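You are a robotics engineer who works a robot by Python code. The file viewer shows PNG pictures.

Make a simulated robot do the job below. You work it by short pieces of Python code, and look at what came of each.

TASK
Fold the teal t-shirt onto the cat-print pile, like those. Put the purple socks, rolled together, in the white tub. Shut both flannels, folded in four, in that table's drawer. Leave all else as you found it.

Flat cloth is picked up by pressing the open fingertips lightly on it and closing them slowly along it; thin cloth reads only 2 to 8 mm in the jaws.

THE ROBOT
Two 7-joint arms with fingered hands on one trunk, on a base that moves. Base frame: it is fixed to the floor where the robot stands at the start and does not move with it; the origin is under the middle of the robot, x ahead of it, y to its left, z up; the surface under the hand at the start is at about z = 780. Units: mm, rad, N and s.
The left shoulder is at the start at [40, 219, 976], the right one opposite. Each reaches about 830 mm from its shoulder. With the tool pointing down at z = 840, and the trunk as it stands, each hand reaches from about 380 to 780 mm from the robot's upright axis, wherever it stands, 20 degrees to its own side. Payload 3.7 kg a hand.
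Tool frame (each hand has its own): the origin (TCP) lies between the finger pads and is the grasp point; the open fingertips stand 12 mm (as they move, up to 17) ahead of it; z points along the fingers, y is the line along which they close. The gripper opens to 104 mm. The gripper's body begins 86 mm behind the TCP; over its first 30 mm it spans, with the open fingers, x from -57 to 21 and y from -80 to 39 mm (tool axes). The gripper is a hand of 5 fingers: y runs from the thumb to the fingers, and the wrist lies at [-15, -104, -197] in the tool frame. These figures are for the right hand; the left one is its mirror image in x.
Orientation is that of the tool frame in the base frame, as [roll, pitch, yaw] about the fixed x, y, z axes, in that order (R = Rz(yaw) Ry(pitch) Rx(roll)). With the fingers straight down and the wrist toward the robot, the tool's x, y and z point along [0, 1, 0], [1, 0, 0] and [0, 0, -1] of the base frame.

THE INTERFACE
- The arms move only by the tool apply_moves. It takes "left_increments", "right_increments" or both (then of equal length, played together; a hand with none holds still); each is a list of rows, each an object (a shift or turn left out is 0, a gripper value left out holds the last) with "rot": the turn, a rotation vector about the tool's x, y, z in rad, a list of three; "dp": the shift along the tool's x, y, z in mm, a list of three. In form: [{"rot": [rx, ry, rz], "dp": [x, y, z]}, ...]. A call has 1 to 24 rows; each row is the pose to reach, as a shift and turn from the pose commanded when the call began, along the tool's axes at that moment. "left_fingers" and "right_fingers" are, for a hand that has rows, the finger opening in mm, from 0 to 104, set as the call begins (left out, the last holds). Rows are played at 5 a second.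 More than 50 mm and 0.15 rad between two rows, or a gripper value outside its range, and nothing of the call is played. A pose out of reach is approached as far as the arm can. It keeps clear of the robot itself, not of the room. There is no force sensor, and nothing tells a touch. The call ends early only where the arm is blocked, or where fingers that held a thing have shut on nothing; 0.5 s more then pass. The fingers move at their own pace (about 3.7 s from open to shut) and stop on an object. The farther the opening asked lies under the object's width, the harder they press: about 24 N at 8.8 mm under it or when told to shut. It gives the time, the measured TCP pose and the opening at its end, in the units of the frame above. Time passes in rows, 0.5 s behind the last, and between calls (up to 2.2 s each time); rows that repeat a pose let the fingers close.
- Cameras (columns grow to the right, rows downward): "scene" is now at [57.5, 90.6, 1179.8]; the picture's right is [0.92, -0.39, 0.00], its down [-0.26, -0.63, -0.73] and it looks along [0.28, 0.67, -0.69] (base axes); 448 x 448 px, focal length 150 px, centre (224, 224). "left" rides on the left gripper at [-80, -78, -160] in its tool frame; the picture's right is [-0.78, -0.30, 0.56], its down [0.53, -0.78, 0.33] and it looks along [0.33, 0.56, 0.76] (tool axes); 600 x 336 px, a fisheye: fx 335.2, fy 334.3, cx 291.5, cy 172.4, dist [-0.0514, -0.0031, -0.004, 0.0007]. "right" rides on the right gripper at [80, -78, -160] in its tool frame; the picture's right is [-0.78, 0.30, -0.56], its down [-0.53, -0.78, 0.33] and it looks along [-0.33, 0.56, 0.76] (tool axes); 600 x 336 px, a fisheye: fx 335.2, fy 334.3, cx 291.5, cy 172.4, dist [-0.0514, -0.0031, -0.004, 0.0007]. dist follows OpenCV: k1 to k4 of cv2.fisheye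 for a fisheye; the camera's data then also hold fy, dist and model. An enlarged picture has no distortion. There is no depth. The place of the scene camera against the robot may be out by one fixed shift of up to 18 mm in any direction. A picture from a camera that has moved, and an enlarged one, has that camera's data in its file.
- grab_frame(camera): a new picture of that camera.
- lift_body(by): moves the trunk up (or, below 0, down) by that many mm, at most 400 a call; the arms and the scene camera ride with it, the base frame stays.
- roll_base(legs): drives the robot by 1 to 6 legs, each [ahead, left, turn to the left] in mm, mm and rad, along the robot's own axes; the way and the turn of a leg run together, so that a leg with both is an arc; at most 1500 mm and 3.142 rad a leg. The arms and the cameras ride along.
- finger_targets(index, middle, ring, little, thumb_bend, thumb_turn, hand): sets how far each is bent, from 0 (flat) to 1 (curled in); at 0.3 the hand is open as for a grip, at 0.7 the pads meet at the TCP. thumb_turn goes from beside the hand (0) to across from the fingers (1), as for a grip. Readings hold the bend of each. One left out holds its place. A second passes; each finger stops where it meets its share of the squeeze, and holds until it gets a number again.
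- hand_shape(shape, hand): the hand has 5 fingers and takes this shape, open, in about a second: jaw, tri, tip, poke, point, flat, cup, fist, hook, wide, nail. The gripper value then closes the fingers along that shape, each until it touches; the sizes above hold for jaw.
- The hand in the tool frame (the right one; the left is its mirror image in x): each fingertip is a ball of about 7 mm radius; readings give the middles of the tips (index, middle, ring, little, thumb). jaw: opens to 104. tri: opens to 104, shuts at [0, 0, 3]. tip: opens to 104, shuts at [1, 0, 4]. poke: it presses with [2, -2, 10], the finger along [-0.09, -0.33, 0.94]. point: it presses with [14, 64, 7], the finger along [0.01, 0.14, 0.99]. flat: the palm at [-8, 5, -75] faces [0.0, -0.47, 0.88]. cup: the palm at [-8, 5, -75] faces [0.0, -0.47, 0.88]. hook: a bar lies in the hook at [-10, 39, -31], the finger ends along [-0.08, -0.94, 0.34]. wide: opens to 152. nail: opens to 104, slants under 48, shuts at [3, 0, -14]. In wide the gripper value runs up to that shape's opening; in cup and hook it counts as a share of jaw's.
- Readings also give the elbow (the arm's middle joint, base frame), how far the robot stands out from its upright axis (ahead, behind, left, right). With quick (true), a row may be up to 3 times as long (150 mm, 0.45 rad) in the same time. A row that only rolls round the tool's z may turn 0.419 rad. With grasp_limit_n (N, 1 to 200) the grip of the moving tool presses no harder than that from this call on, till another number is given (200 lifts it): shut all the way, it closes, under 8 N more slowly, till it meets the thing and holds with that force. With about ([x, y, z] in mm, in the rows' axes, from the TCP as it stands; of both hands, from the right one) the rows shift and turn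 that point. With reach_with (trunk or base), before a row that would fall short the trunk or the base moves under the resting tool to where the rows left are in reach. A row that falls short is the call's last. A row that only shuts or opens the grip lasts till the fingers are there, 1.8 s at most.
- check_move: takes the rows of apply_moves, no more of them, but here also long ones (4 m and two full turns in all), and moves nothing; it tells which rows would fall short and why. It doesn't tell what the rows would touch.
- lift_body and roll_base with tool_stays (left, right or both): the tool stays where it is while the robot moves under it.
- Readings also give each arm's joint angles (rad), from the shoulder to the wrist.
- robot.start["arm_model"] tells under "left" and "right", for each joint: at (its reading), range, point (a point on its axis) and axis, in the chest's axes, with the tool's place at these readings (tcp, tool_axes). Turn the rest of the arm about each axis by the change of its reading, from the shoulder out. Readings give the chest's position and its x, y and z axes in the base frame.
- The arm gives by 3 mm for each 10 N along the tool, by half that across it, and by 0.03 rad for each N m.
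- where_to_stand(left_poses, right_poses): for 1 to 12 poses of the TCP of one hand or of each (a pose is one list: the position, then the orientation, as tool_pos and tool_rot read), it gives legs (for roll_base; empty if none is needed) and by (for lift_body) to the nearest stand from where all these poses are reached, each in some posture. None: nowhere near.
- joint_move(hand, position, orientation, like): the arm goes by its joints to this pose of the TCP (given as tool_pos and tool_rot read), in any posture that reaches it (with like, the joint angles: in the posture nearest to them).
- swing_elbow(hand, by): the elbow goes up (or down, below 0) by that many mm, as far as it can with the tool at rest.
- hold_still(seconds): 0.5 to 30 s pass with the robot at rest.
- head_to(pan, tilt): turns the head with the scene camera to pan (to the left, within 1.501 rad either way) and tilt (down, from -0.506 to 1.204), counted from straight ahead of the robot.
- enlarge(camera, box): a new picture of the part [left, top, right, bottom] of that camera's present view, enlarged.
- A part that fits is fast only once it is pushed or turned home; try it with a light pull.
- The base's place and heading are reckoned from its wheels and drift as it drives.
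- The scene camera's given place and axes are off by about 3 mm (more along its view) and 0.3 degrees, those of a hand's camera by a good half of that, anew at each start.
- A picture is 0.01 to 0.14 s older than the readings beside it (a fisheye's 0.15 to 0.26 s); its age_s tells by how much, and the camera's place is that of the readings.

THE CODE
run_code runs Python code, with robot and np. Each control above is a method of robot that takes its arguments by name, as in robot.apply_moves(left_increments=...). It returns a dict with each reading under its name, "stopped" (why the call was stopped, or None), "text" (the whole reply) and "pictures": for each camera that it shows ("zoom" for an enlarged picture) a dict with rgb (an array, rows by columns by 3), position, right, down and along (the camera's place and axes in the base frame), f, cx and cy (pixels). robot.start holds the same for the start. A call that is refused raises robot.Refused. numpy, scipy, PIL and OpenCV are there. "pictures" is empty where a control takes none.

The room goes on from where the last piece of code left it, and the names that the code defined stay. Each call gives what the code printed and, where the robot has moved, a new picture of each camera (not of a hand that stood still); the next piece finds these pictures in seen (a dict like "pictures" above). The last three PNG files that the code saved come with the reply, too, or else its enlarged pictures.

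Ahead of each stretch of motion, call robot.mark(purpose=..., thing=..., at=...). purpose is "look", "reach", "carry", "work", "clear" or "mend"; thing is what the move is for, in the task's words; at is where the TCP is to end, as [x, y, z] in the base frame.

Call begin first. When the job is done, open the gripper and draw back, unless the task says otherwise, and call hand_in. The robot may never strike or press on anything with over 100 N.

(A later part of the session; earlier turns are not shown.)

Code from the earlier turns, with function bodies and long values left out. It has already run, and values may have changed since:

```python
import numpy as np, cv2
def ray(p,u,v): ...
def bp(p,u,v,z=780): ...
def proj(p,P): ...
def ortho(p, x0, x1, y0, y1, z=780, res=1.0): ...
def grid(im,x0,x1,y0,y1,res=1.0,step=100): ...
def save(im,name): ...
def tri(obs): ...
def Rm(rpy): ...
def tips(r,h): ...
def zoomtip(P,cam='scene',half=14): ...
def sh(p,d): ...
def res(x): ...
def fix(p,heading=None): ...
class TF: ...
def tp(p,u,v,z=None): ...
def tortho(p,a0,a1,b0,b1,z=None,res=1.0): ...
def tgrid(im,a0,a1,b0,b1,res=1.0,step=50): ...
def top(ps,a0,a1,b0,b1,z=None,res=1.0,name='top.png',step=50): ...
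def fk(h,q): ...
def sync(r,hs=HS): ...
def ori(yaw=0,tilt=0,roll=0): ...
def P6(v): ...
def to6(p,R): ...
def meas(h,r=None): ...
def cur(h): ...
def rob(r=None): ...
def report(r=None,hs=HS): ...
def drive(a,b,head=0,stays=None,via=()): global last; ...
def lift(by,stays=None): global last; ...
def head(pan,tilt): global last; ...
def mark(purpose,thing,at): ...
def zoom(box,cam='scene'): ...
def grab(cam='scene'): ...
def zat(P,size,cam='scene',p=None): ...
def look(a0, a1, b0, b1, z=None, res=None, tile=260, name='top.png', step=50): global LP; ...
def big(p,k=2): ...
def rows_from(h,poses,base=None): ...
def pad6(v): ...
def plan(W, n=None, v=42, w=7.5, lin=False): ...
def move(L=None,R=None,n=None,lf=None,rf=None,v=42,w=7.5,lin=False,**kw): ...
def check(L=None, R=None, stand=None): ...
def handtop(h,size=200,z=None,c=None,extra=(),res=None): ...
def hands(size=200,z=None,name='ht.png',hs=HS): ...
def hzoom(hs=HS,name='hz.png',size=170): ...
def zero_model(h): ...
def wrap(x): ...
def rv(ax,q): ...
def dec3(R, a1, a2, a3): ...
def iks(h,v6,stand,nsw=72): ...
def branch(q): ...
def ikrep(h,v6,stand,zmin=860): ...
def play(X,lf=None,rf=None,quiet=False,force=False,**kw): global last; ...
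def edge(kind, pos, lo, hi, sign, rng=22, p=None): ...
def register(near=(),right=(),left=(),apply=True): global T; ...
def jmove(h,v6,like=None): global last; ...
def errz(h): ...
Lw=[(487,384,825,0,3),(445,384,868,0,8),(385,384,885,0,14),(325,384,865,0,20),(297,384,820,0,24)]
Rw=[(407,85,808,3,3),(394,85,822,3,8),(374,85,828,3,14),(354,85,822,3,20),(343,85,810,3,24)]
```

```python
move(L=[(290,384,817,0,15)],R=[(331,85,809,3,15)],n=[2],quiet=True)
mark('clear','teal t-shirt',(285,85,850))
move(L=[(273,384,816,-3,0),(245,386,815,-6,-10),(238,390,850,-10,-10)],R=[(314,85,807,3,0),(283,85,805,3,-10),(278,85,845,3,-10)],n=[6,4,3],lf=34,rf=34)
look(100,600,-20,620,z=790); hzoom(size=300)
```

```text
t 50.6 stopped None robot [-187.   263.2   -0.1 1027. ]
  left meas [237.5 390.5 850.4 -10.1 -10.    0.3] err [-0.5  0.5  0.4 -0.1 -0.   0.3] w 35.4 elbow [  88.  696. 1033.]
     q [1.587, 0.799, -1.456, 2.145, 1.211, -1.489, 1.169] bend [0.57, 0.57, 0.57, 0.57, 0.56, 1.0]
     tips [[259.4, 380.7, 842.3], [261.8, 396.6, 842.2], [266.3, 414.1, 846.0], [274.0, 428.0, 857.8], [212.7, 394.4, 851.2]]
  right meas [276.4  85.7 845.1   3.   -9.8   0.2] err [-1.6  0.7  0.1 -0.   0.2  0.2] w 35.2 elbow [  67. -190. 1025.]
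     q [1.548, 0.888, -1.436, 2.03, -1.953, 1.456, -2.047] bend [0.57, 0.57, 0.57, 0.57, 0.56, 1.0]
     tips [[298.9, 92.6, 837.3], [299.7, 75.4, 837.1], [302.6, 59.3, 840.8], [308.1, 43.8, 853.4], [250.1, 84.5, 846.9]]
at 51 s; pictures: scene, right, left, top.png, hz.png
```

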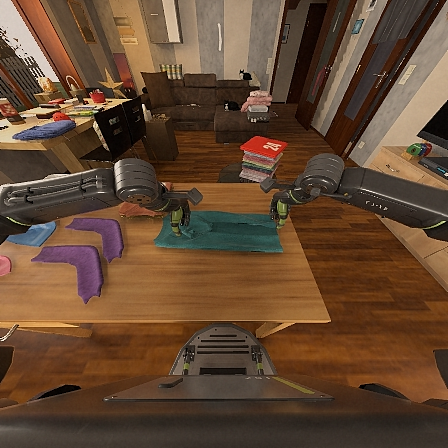

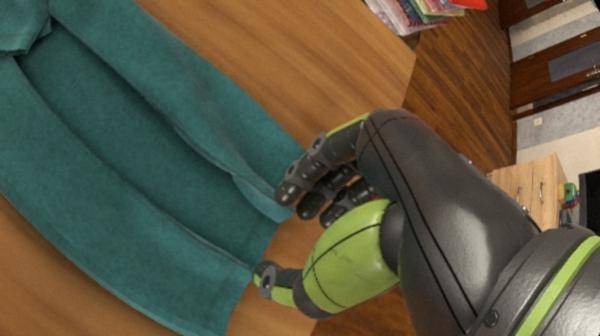

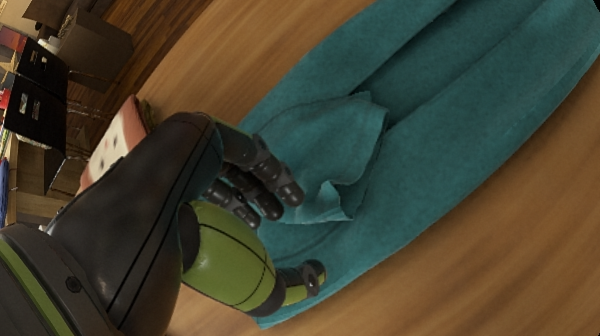

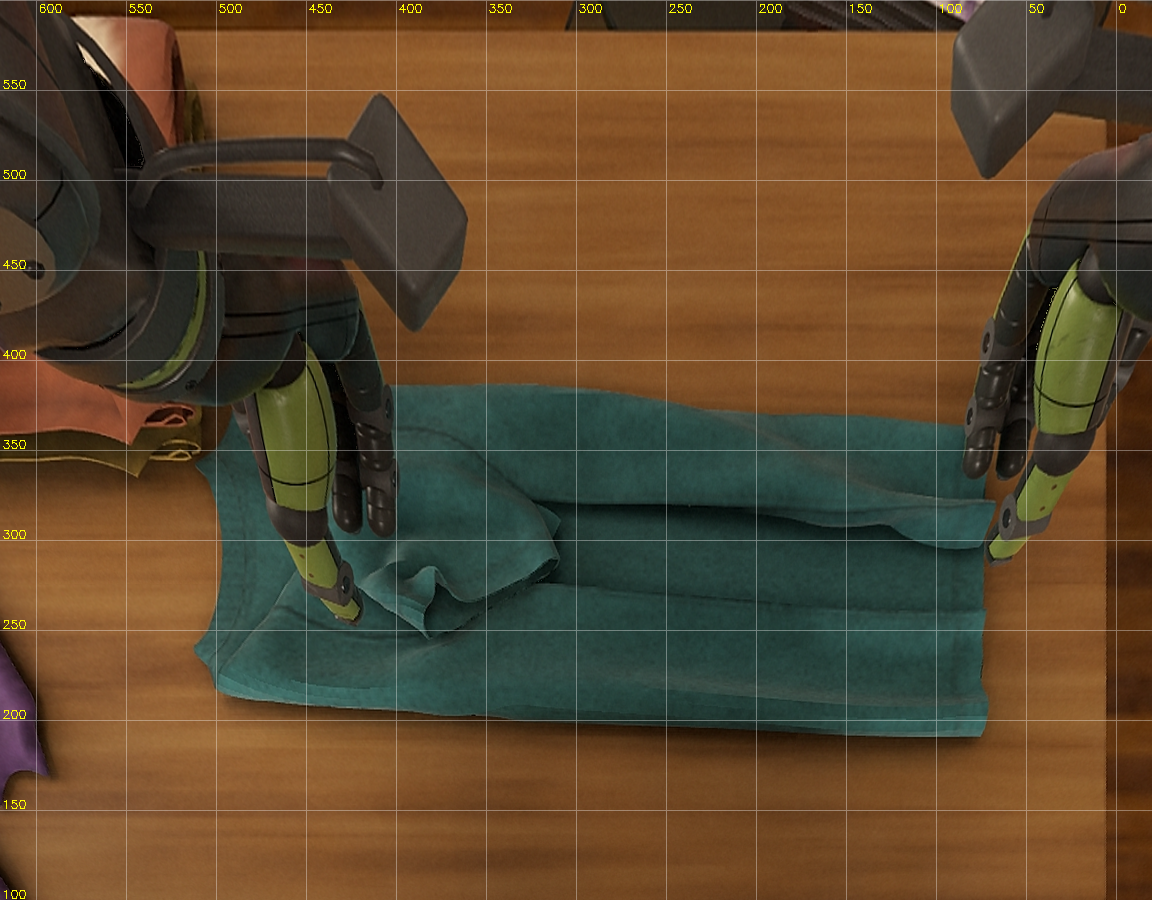

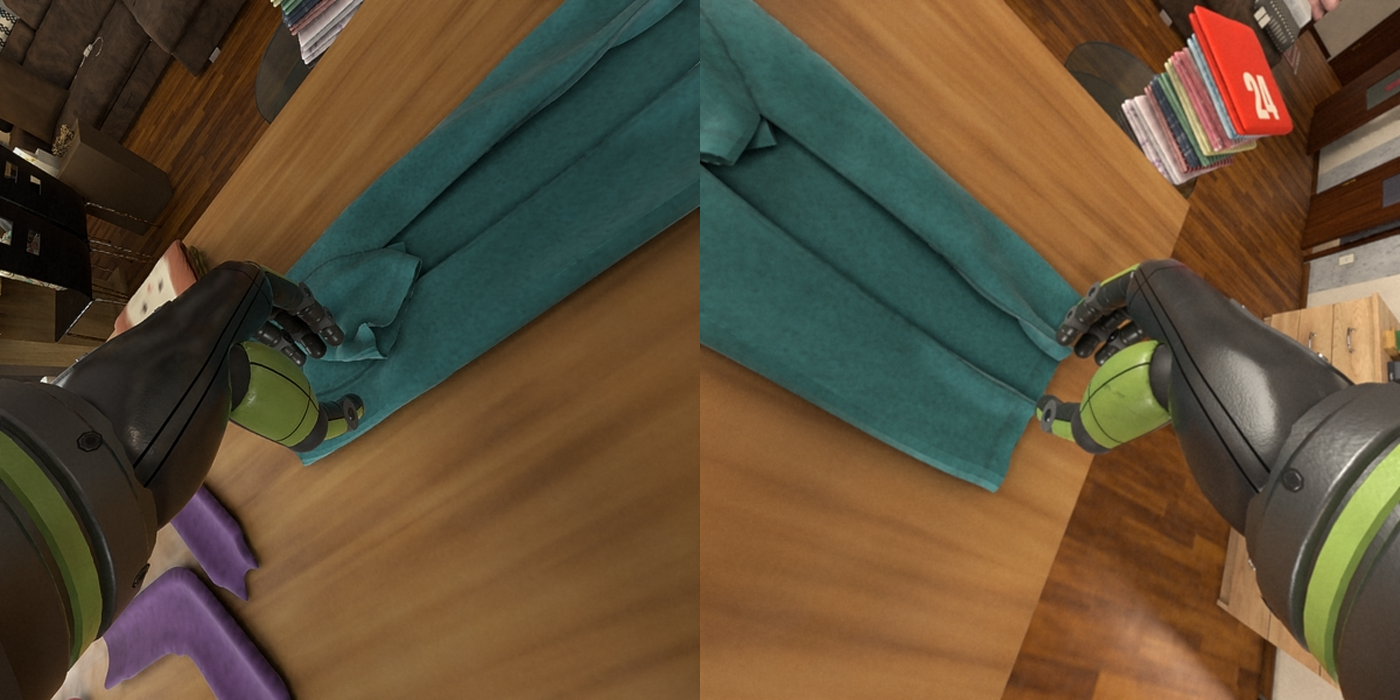

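```python
st=rob()
for w_ in[(222,95,795,-90,0),(222,25,810,-90,0),(225,210,935,-90,10),(232,390,820,-90,20)]: ikrep('left',w_,st)
for w_ in[(328,95,795,90,0),(328,25,810,90,0),(331,210,935,90,-10),(338,390,820,90,-20)]: ikrep('right',w_,st)
print('carry')
for s2 in[st,(-187,400,0,1027),(-187,600,0,1027)]:
    print(s2)
    for w_ in[(290,420,800,90,-12),(290,420,1000,90,0),(550,595,1040,0,10),(360,595,840,0,10)]: ikrep('right',w_,s2)
check(L=[(222,250,850,-50,0),(222,95,830,-90,0),(222,95,795,-90,0),(222,25,810,-90,0),(225,210,935,-90,10),(232,390,820,-90,20)],R=[(310,90,850,45,0),(328,95,830,90,0),(328,95,795,90,0),(328,25,810,90,0),(331,210,935,90,-10),(338,390,820,90,-20)])
```

```text
left [222, 95, 795, -90, 0] D=477  | N+ m=0.36 q=[1.9, -0.0, -2.1, 1.5, -0.8, 0.5, 2.6] | N- m=0.48 q=[1.5, 0.1, -1.6, 1.5, 1.6, -0.9, -0.2]
left [222, 25, 810, -90, 0] D=520  | N+ m=0.21 q=[1.8, -0.2, -1.9, 1.2, -1.0, 0.6, 2.8] | N- m=0.25 q=[1.5, -0.1, -1.5, 1.2, 1.6, -0.9, -0.2]
left [225, 210, 935, -90, 10] D=417  | N+ m=0.55 q=[2.1, 0.5, -2.0, 1.8, -0.7, 0.6, 2.5] | N- m=0.91 q=[1.6, 0.5, -1.4, 1.8, 1.9, -1.0, -0.3]
left [232, 390, 820, -90, 20] D=405  | N+ m=1.02 q=[1.4, 1.1, -1.5, 1.8, -0.8, 0.9, 2.0] | N- m=0.84 q=[0.9, 1.0, -0.9, 1.8, 2.0, -1.1, -1.0] | F+ m=0.16 q=[-1.0, 2.4, 0.5, 1.8, 0.1, 0.7, 1.2] | F- m=0.09 q=[-0.9, 2.5, 0.4, 1.8, -2.7, -0.7, -2.1]
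right [328, 95, 795, 90, 0] D=494  | N+ m=0.87 q=[1.5, 0.8, -1.6, 1.4, -1.0, 1.1, 2.0] | N- m=0.81 q=[1.5, 0.8, -1.5, 1.4, 2.1, -1.2, -1.1]
right [328, 25, 810, 90, 0] D=505  | N+ m=0.79 q=[1.6, 0.9, -1.7, 1.3, -0.9, 1.2, 1.9] | N- m=0.70 q=[1.5, 0.9, -1.5, 1.3, 2.1, -1.3, -1.2] | F+ m=0.07 q=[-1.1, 2.5, 0.6, 1.3, -0.2, 1.0, 1.5] | F- m=0.03 q=[-1.1, 2.4, 0.7, 1.3, 2.8, -1.0, -1.6]
right [331, 210, 935, 90, -10] D=517  | N+ m=0.68 q=[2.0, 0.4, -1.9, 1.3, -0.8, 1.2, 2.3] | N- m=0.70 q=[1.9, 0.4, -1.7, 1.3, 2.2, -1.3, -0.8]
right [338, 390, 820, 90, -20] D=592  | N+ m=0.13 q=[1.6, -0.3, -1.6, 0.6, -1.4, 1.4, 2.4] | N- m=0.13 q=[1.6, -0.3, -1.6, 0.6, 1.8, -1.4, -0.7]
carry
[-187.02728391  263.22972396   -0.09908596 1027.        ]
right [290, 420, 800, 90, -12] D=552  | N+ m=0.28 q=[1.5, -0.1, -1.6, 1.0, -1.4, 1.2, 2.7] | N- m=0.28 q=[1.5, -0.1, -1.6, 1.0, 1.7, -1.2, -0.5]
right [290, 420, 1000, 90, 0] D=555  | N+ m=0.36 q=[1.9, -0.0, -1.5, 1.0, -1.0, 1.2, 2.6] | N- m=0.36 q=[1.9, -0.0, -1.5, 1.0, 2.2, -1.2, -0.5]
right [550, 595, 1040, 0, 10] D=799 
right [360, 595, 840, 0, 10] D=653 
(-187, 400, 0, 1027)
right [290, 420, 800, 90, -12] D=486  | N+ m=0.50 q=[1.9, 0.2, -2.1, 1.4, -0.9, 0.8, 2.5] | N- m=0.71 q=[1.5, 0.3, -1.6, 1.4, 1.7, -1.2, -0.5]
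right [290, 420, 1000, 90, 0] D=502  | N+ m=0.61 q=[2.1, 0.3, -1.9, 1.3, -0.6, 1.1, 2.4] | N- m=0.72 q=[1.9, 0.4, -1.4, 1.3, 2.1, -1.3, -0.5]
right [550, 595, 1040, 0, 10] D=714 
right [360, 595, 840, 0, 10] D=546  | N+ m=0.09 q=[1.6, -0.3, -1.6, 1.1, -2.4, 1.4, -1.7] | N- m=0.09 q=[1.6, -0.3, -1.6, 1.1, 0.8, -1.4, 1.5]
(-187, 600, 0, 1027)
right [290, 420, 800, 90, -12] D=452  | N+ m=0.72 q=[1.7, 0.8, -1.8, 1.6, -1.1, 1.1, 2.3] | N- m=0.83 q=[1.6, 0.8, -1.7, 1.6, 1.9, -1.2, -0.9] | F+ m=0.06 q=[-1.1, 2.5, 0.8, 1.6, -0.7, 0.9, 2.0] | F- m=0.06 q=[-1.1, 2.5, 0.8, 1.6, 2.4, -0.9, -1.1]
right [290, 420, 1000, 90, 0] D=487  | N+ m=0.64 q=[2.1, 0.8, -1.8, 1.4, -0.7, 1.4, 2.2] | N- m=0.56 q=[1.9, 0.8, -1.6, 1.4, 2.3, -1.4, -0.9] | F+ m=0.18 q=[-0.9, 2.4, 1.1, 1.4, -0.6, 1.3, 2.1] | F- m=0.18 q=[-0.9, 2.4, 1.1, 1.4, 2.6, -1.3, -1.1]
right [550, 595, 1040, 0, 10] D=624 
right [360, 595, 840, 0, 10] D=421  | N+ m=0.61 q=[1.8, 0.3, -1.9, 1.8, -2.2, 1.3, -1.5] | N- m=0.69 q=[1.8, 0.3, -1.9, 1.8, 0.9, -1.3, 1.7]
right hand would fall short: row 2, 3, 4, 5, 6 (row 2: joint 7 at its end (1 is at the shoulder); short by 27.0 mm and 0.803 rad; another posture of the arm reaches the last pose; with reach_with the robot looks for a place from which the rows are in reach)
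left fingertips at the last pose, as now bent (base frame): [[599.0, 246.0, 824.0], [615.0, 253.0, 824.0], [630.0, 259.0, 828.0], [643.0, 267.0, 841.0], [587.0, 292.0, 809.0]]
right fingertips at the last pose, as now bent (base frame): [[680.0, 326.0, 808.0], [696.0, 332.0, 808.0], [711.0, 341.0, 812.0], [723.0, 352.0, 823.0], [703.0, 285.0, 826.0]]
at 51 s; pictures: scene
```

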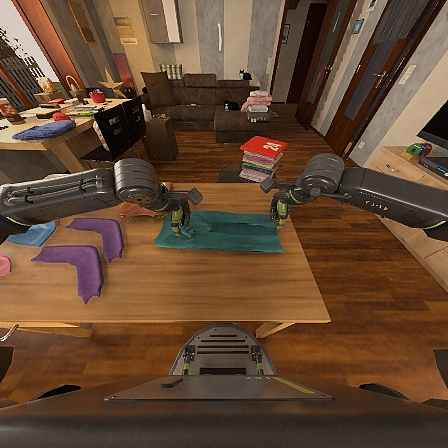

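```python
mark('reach','teal t-shirt',(328,95,800))
try:
    jmove('right',(328,95,875,90,0),like=[1.65,0.8,-1.5,1.4,2.1,-1.25,-1.1])
    move(L=[(228,230,858,-55,-3),(222,100,835,-90,0)],R=[(328,95,860,90,0),(328,95,835,90,0)],lf=40,rf=40)
    hands(z=789,size=220)
except robot.Refused as e: print('refused',e)
```

```text
t 56.5 stopped None robot [-187.   263.2   -0.1 1025.2]
  right meas [327.2  94.7 875.5  90.    0.    0.3] err [0. 0. 0. 0. 0. 0.] w 35.2 elbow [  94. -162. 1030.]
     q [1.58, 0.766, -1.424, 1.388, 2.077, -1.346, -0.97] bend [0.57, 0.57, 0.57, 0.57, 0.56, 1.0]
     tips [[321.4, 118.5, 871.7], [338.7, 118.4, 871.5], [354.1, 119.9, 874.8], [370.7, 122.3, 888.6], [327.0, 68.4, 872.8]]
t 60.0 stopped None robot [-187.   263.2   -0.1 1027. ]
  left meas [221.9 100.8 834.1 -90.   -0.2   0. ] err [-0.1  0.8 -0.9 -0.  -0.2  0. ] w 40.7 elbow [169. 490. 998.]
     q [1.47, 0.086, -1.428, 1.511, 1.569, -1.063, -0.183] bend [0.55, 0.55, 0.55, 0.55, 0.54, 1.0]
     tips [[216.8, 73.6, 829.5], [233.6, 73.9, 829.8], [249.8, 74.2, 834.4], [265.3, 71.2, 847.1], [222.2, 128.4, 830.8]]
  right meas [328.9  94.1 834.5  90.    0.1  -0.3] err [ 0.9 -0.9 -0.5  0.   0.1 -0.3] w 40.0 elbow [  92. -164. 1016.]
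     q [1.513, 0.777, -1.457, 1.407, 2.053, -1.262, -1.016] bend [0.55, 0.55, 0.55, 0.55, 0.54, 1.0]
     tips [[322.8, 120.8, 830.8], [340.0, 121.9, 830.3], [357.0, 122.2, 834.7], [371.5, 123.6, 848.3], [329.1, 66.4, 831.1]]
at 60 s; pictures: scene, right, left, ht.png
```

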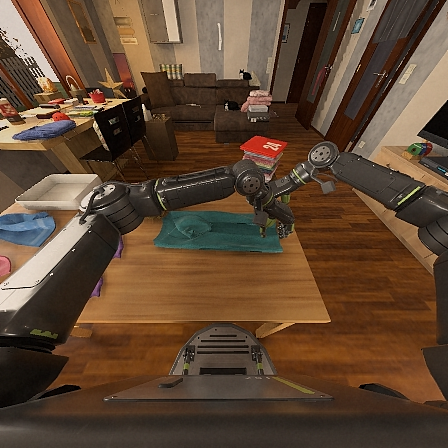

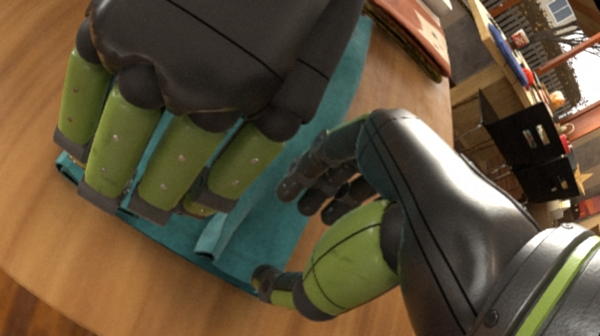

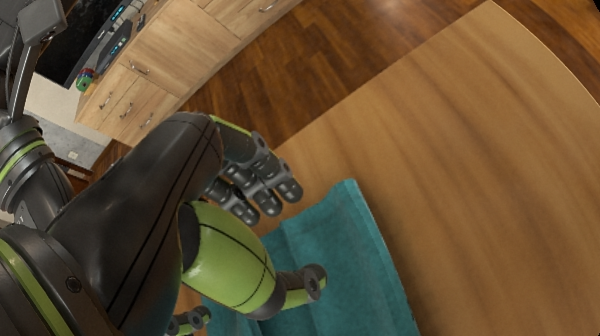

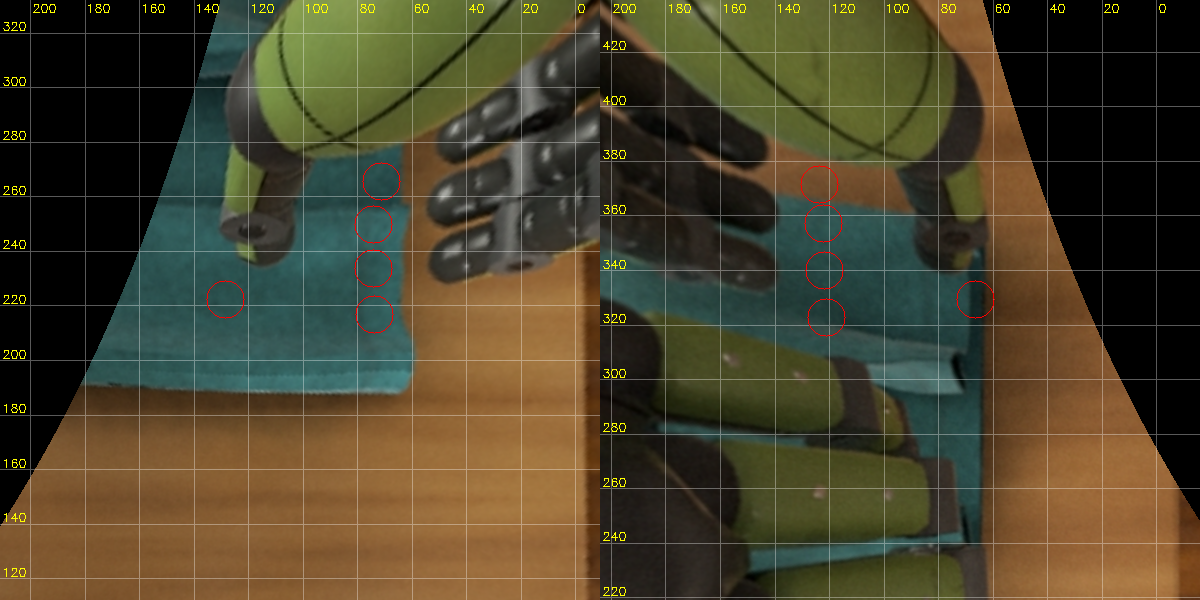

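```python
move(L=[(219,94,803,-90,0),(219,94,789,-90,0)],R=[(332,95,805,90,0),(332,95,792,90,0)],n=[2,3])
hzoom()
```

```text
t 61.5 stopped None robot [-186.9  263.2   -0.1 1027. ]
  left meas [219.1  93.6 793.4 -89.9   0.4   0.2] err [ 0.1 -0.4  4.4  0.1  0.4  0.2] w 39.6 elbow [166. 485. 973.]
     q [1.393, 0.073, -1.47, 1.496, 1.499, -1.0, -0.192] bend [0.55, 0.55, 0.55, 0.55, 0.55, 1.0]
     tips [[212.8, 67.8, 789.5], [230.1, 68.0, 790.2], [247.2, 65.1, 793.8], [262.5, 64.1, 806.9], [219.4, 121.1, 789.8]]
  right meas [333.1  95.6 794.7  90.1   0.4  -0.5] err [ 1.1  0.6  2.7  0.1  0.4 -0.5] w 40.5 elbow [  94. -160.  996.]
     q [1.429, 0.759, -1.456, 1.374, 2.025, -1.21, -1.073] bend [0.55, 0.55, 0.55, 0.55, 0.54, 1.0]
     tips [[327.0, 122.3, 791.1], [344.2, 123.3, 790.7], [361.5, 123.1, 795.7], [375.6, 125.0, 808.7], [333.3, 67.9, 791.1]]
at 61 s; pictures: scene, right, left, hz.png
```

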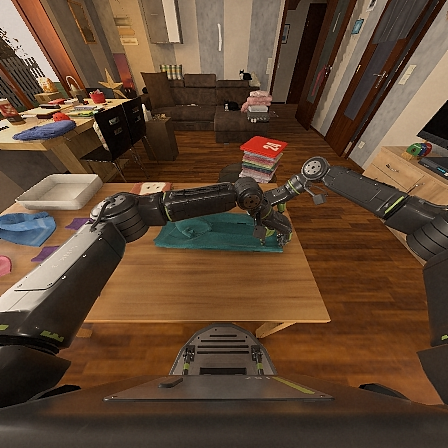

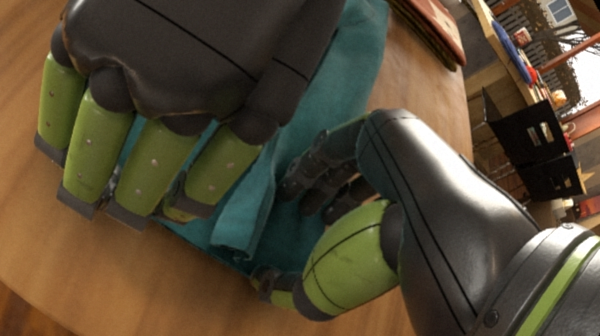

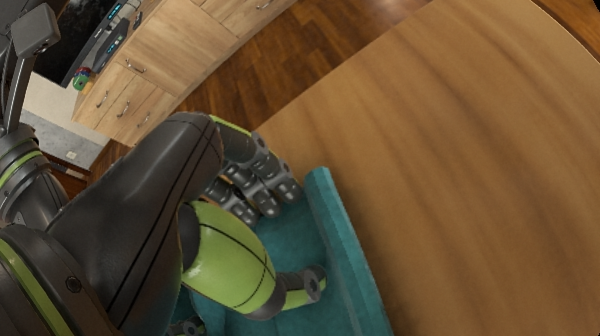

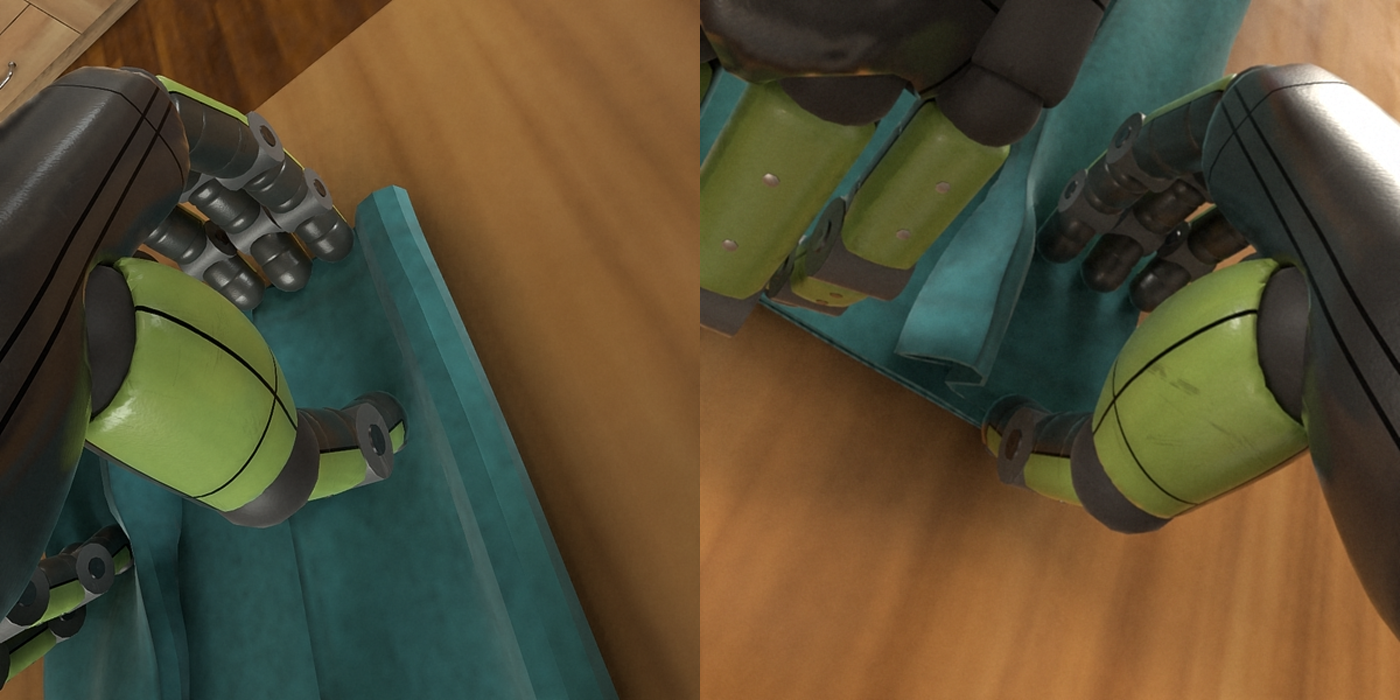

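```python
move(L=[(219,94,790,-90,0)],R=[(332,95,791.5,90,0)],n=[8],lf=0,rf=0,grasp_limit_n=14)
mark('work','teal t-shirt',(228,380,820))
move(L=[(219,85,812,-90,0),(219,55,835,-90,0)],R=[(332,86,814,90,0),(332,56,837,90,0)],n=[3,3])
look(100,600,-20,620,z=790); hzoom(size=220)
```

```text
t 65.2 stopped None robot [-186.9  263.2   -0.1 1027. ]
  left meas [219.   93.4 793.3 -89.9   0.2   0.1] err [ 0.  -0.6  3.3  0.1  0.2  0.1] w 3.0 elbow [165. 485. 974.]
     q [1.395, 0.07, -1.47, 1.494, 1.501, -1.004, -0.194] bend [0.7, 0.71, 0.72, 0.72, 0.66, 1.0]
     tips [[213.2, 86.0, 788.8], [229.2, 87.9, 789.4], [246.8, 91.7, 794.1], [262.3, 92.7, 804.8], [218.6, 105.5, 791.9]]
  right meas [333.7  95.6 795.8  90.1   0.3  -0.6] err [ 1.7  0.6  4.3  0.1  0.3 -0.6] w 0.0 elbow [  94. -160.  996.]
     q [1.433, 0.757, -1.456, 1.37, 2.023, -1.211, -1.072] bend [0.67, 0.7, 0.72, 0.72, 0.7, 1.0]
     tips [[326.1, 100.3, 791.2], [344.6, 101.6, 791.5], [362.2, 96.2, 795.9], [376.9, 97.5, 807.5], [332.7, 83.4, 790.6]]
t 67.3 stopped None robot [-187.   263.2   -0.1 1025. ]
  left meas [218.2  55.9 834.1 -90.   -0.2   0. ] err [-0.8  0.9 -0.9 -0.  -0.2  0. ] w 3.0 elbow [ 168.  447. 1014.]
     q [1.529, -0.049, -1.492, 1.377, 1.618, -1.007, -0.176] bend [0.7, 0.71, 0.72, 0.72, 0.66, 1.0]
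     tips [[212.4, 48.6, 829.6], [228.4, 50.4, 830.2], [246.0, 54.2, 834.8], [261.5, 55.1, 845.5], [217.9, 66.9, 832.8]]
  right meas [332.9  56.1 836.9  90.    0.1  -0.2] err [ 0.9  0.1 -0.1  0.   0.1 -0.2] w 0.0 elbow [  82. -175. 1015.]
     q [1.511, 0.826, -1.438, 1.353, 2.077, -1.326, -1.1] bend [0.67, 0.7, 0.72, 0.72, 0.7, 1.0]
     tips [[325.2, 60.8, 832.4], [343.8, 62.1, 832.5], [361.4, 56.7, 836.8], [376.1, 58.0, 848.3], [331.8, 43.9, 831.8]]
at 68 s; pictures: scene, right, left, top.png, hz.png
```

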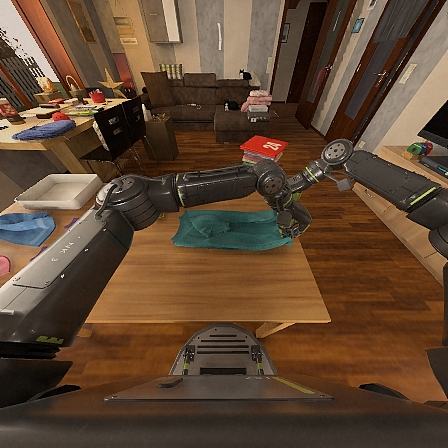

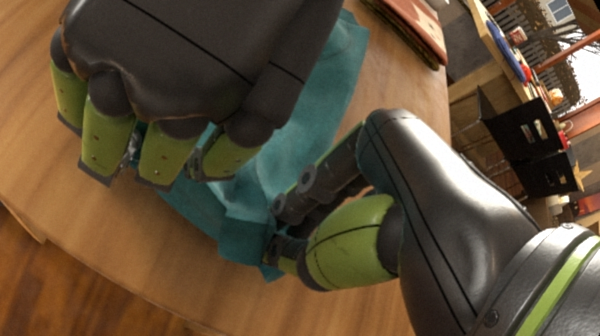

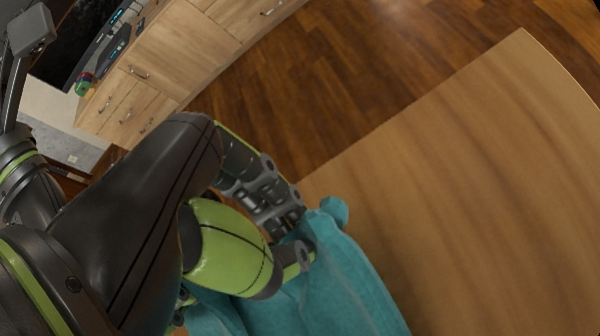

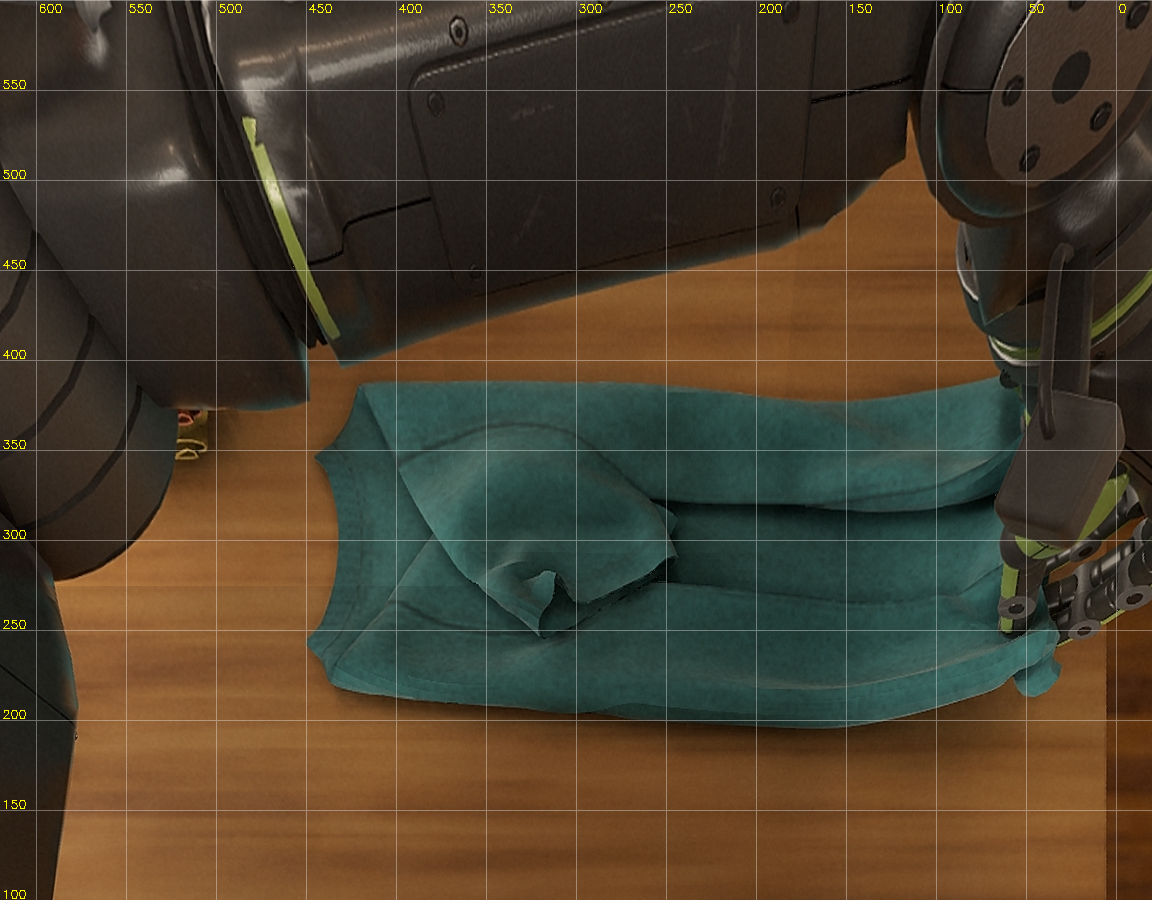

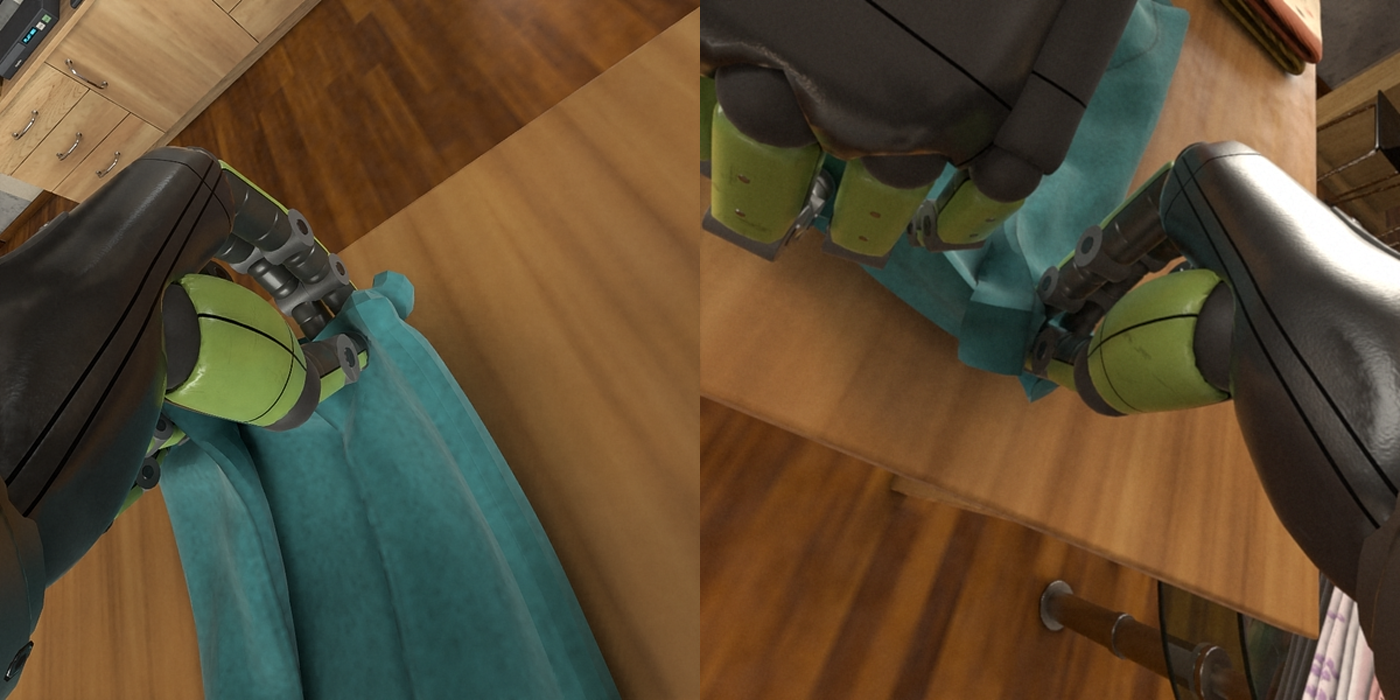

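```python
path=[(88,893,2),(152,932,5),(225,935,8),(300,906,11),(352,862,13),(372,826,14)]
Lw=[(219+17*(i+1)/6,b,z,-90,t*1.3) for i,(b,z,t) in enumerate(path)]
Rw=[(332+17*(i+1)/6,b+1,z+2,90,-t) for i,(b,z,t) in enumerate(path)]
move(L=Lw,R=Rw,n=[3,3,3,3,3,3])
look(100,600,100,620,z=795); hzoom(size=260)
```

```text
t 72.4 stopped None robot [-187.   263.2   -0.1 1025.8]
  left meas [236.2 373.2 826.1 -90.   18.1  -0.1] err [ 0.2  1.2  0.1 -0.  -0.1 -0.1] w 2.5 elbow [ 36. 731. 951.]
     q [1.138, 0.955, -1.145, 1.838, 2.066, -1.025, -0.922] bend [0.7, 0.7, 0.72, 0.72, 0.67, 1.0]
     tips [[230.4, 364.5, 825.4], [246.7, 366.8, 824.8], [264.0, 371.8, 827.2], [279.5, 375.9, 837.1], [236.5, 382.4, 821.0]]
  right meas [350.1 374.1 827.3  89.9 -14.2  -0.3] err [ 1.1  1.1 -0.7 -0.1 -0.2 -0.3] w 0.0 elbow [ 164.  103. 1042.]
     q [1.623, -0.122, -1.604, 0.78, 1.887, -1.265, -0.709] bend [0.68, 0.7, 0.72, 0.72, 0.7, 1.0]
     tips [[342.2, 376.5, 820.8], [361.0, 378.8, 821.6], [378.6, 374.6, 827.1], [393.4, 378.6, 838.0], [348.8, 361.5, 824.8]]
at 73 s; pictures: scene, right, left, top.png, hz.png
```

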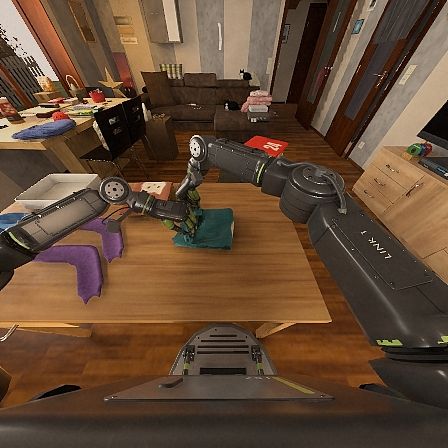

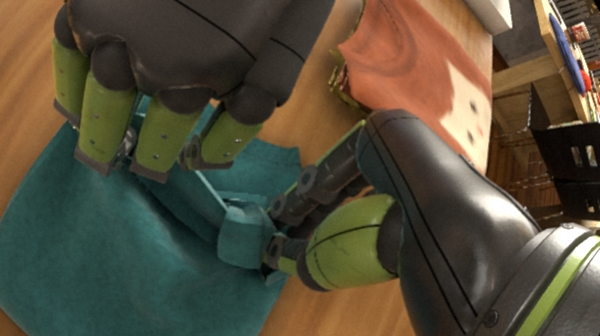

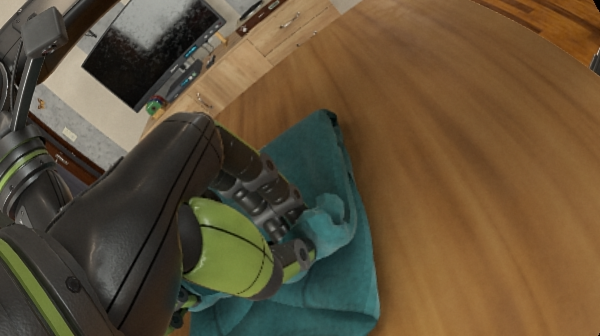

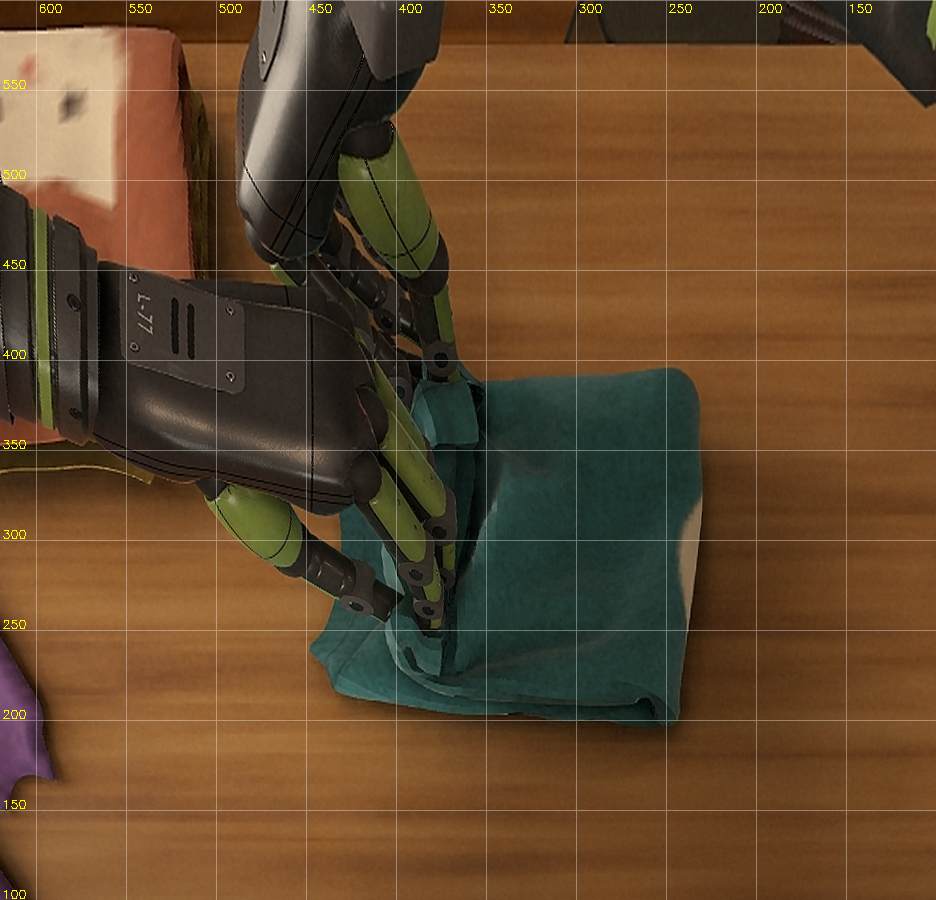

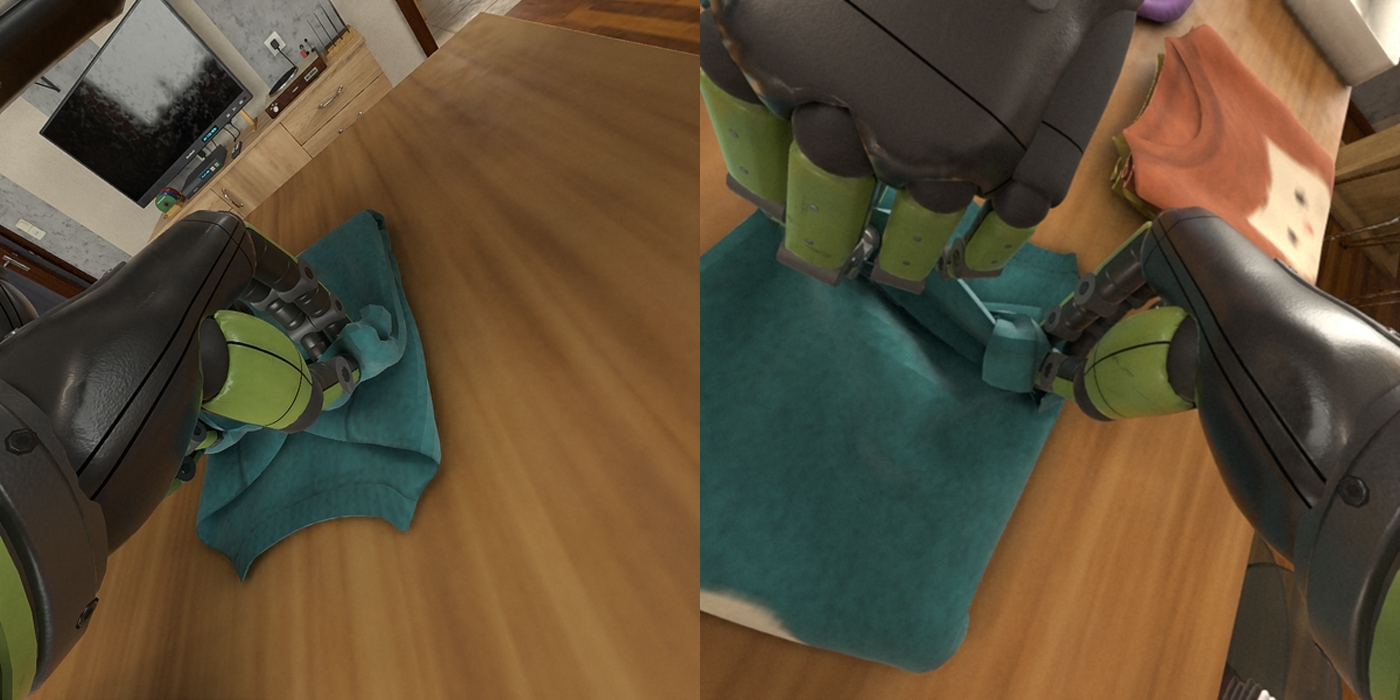

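```python
mark('clear','teal t-shirt',(236,440,870))
move(L=[(236,392,818,-90,2),(236,425,815,-90,-8),(232,445,860,-90,-5)],R=[(349,393,819,90,2),(349,428,815,90,10),(345,435,862,90,10)],n=[6,4,3],lf=38,rf=38)
look(100,600,100,620,z=795); hzoom(size=260)
```

```text
t 75.8 stopped None robot [-187.   263.2   -0.1 1026.2]
  left meas [231.3 445.9 860.6 -90.   -5.1   0. ] err [-0.7  0.9  0.6 -0.  -0.1  0. ] w 37.7 elbow [  43.  734. 1002.]
     q [1.408, 0.976, -1.223, 1.861, 1.897, -1.372, -0.702] bend [0.55, 0.56, 0.55, 0.55, 0.56, 1.0]
     tips [[224.8, 419.7, 854.5], [242.1, 420.1, 854.8], [258.5, 419.6, 858.0], [274.2, 415.7, 870.8], [231.6, 473.0, 858.9]]
  right meas [346.6 435.8 861.5  90.1   9.7  -0.4] err [ 1.6  0.8 -0.5  0.1 -0.3 -0.4] w 38.6 elbow [ 168.   75. 1016.]
     q [1.527, -0.037, -1.422, 0.904, 1.972, -1.019, -0.773] bend [0.55, 0.55, 0.56, 0.55, 0.54, 1.0]
     tips [[340.5, 462.3, 861.7], [358.2, 462.3, 861.7], [373.7, 461.8, 865.2], [387.8, 461.8, 878.2], [347.0, 409.5, 853.6]]
at 76 s; pictures: scene, right, left, top.png, hz.png
```

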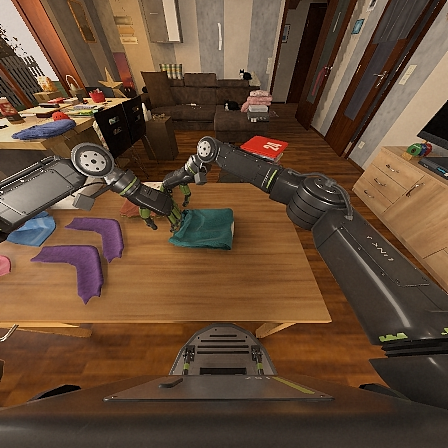

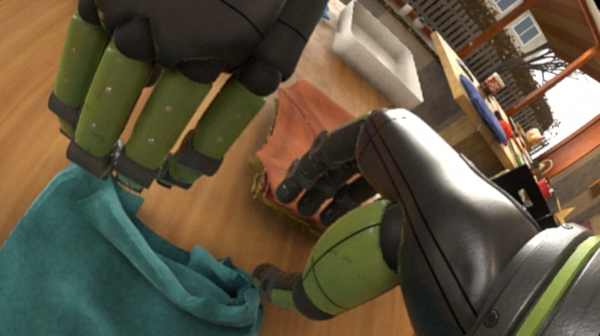

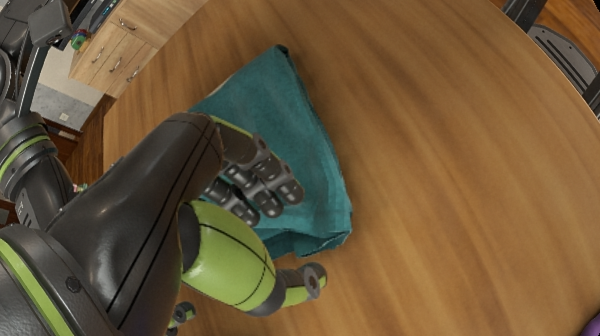

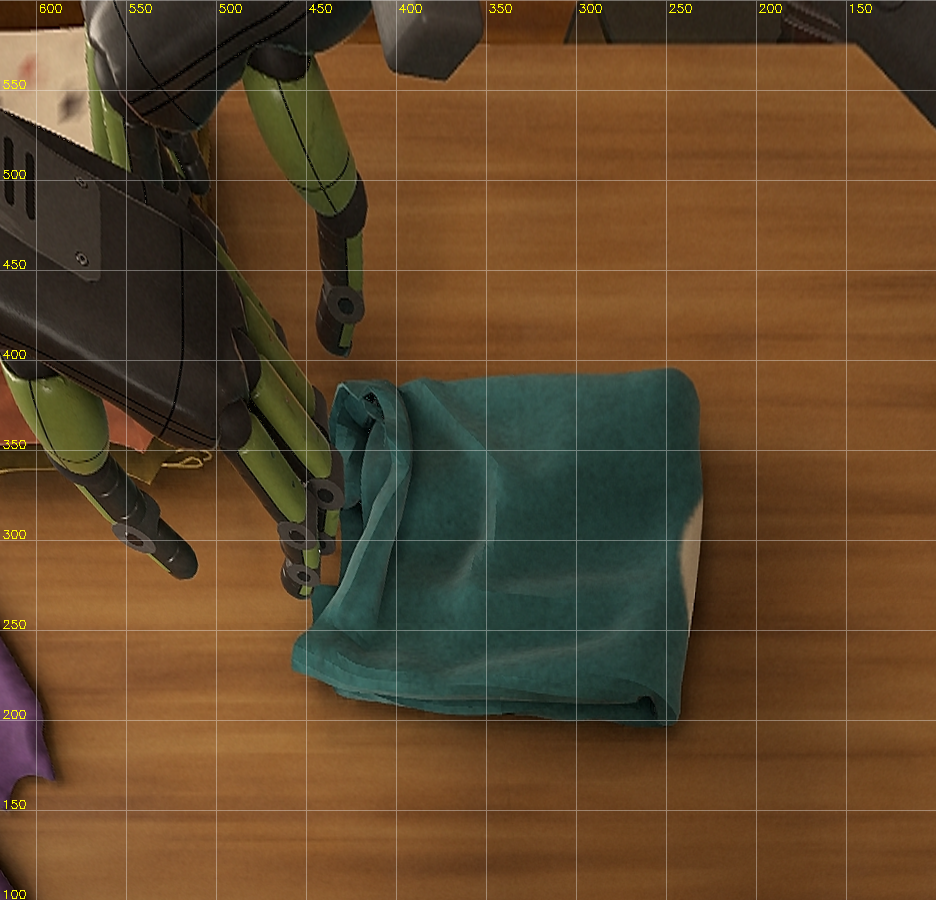

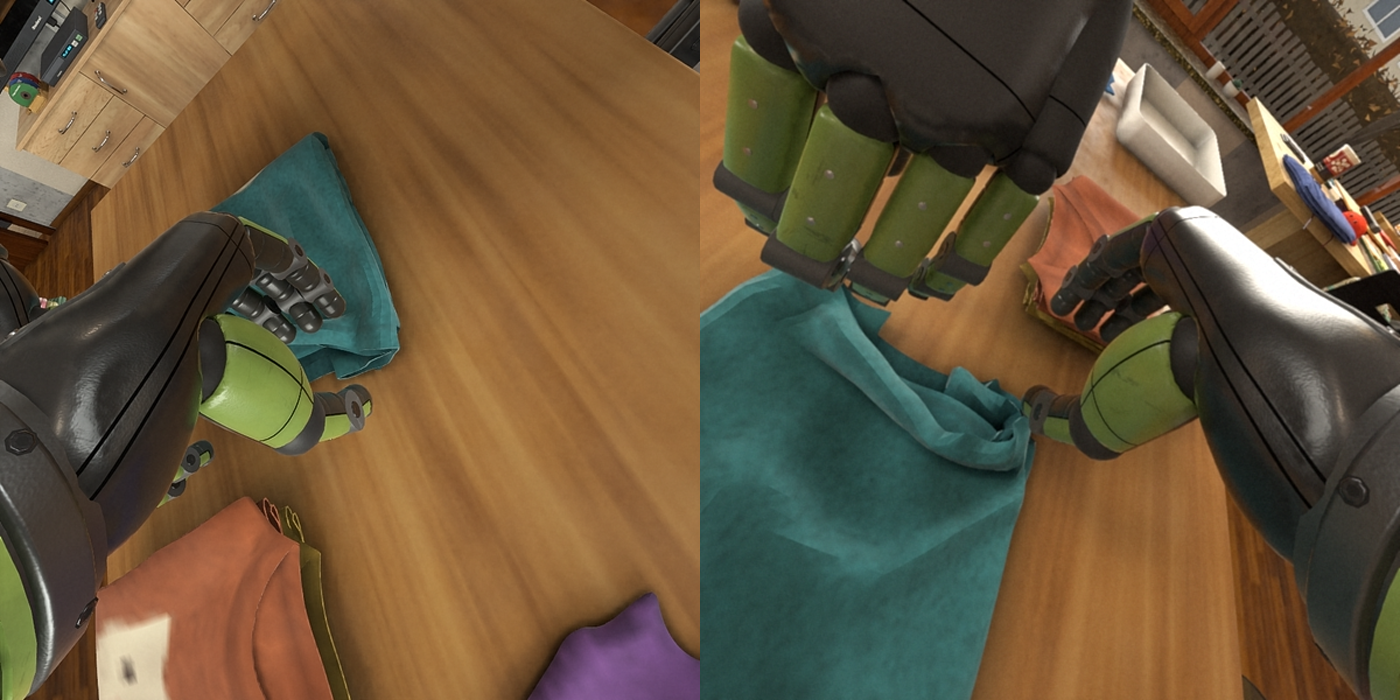

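```python
z1=zat([320,400,805],170); z2=zat([320,405,805],150,'right')
save(np.hstack([cv2.resize(z1['rgb'],(800,800),interpolation=cv2.INTER_CUBIC),cv2.resize(z2['rgb'],(800,800),interpolation=cv2.INTER_CUBIC)]),'c.png')
```

```text
at 76 s; pictures: c.png
```

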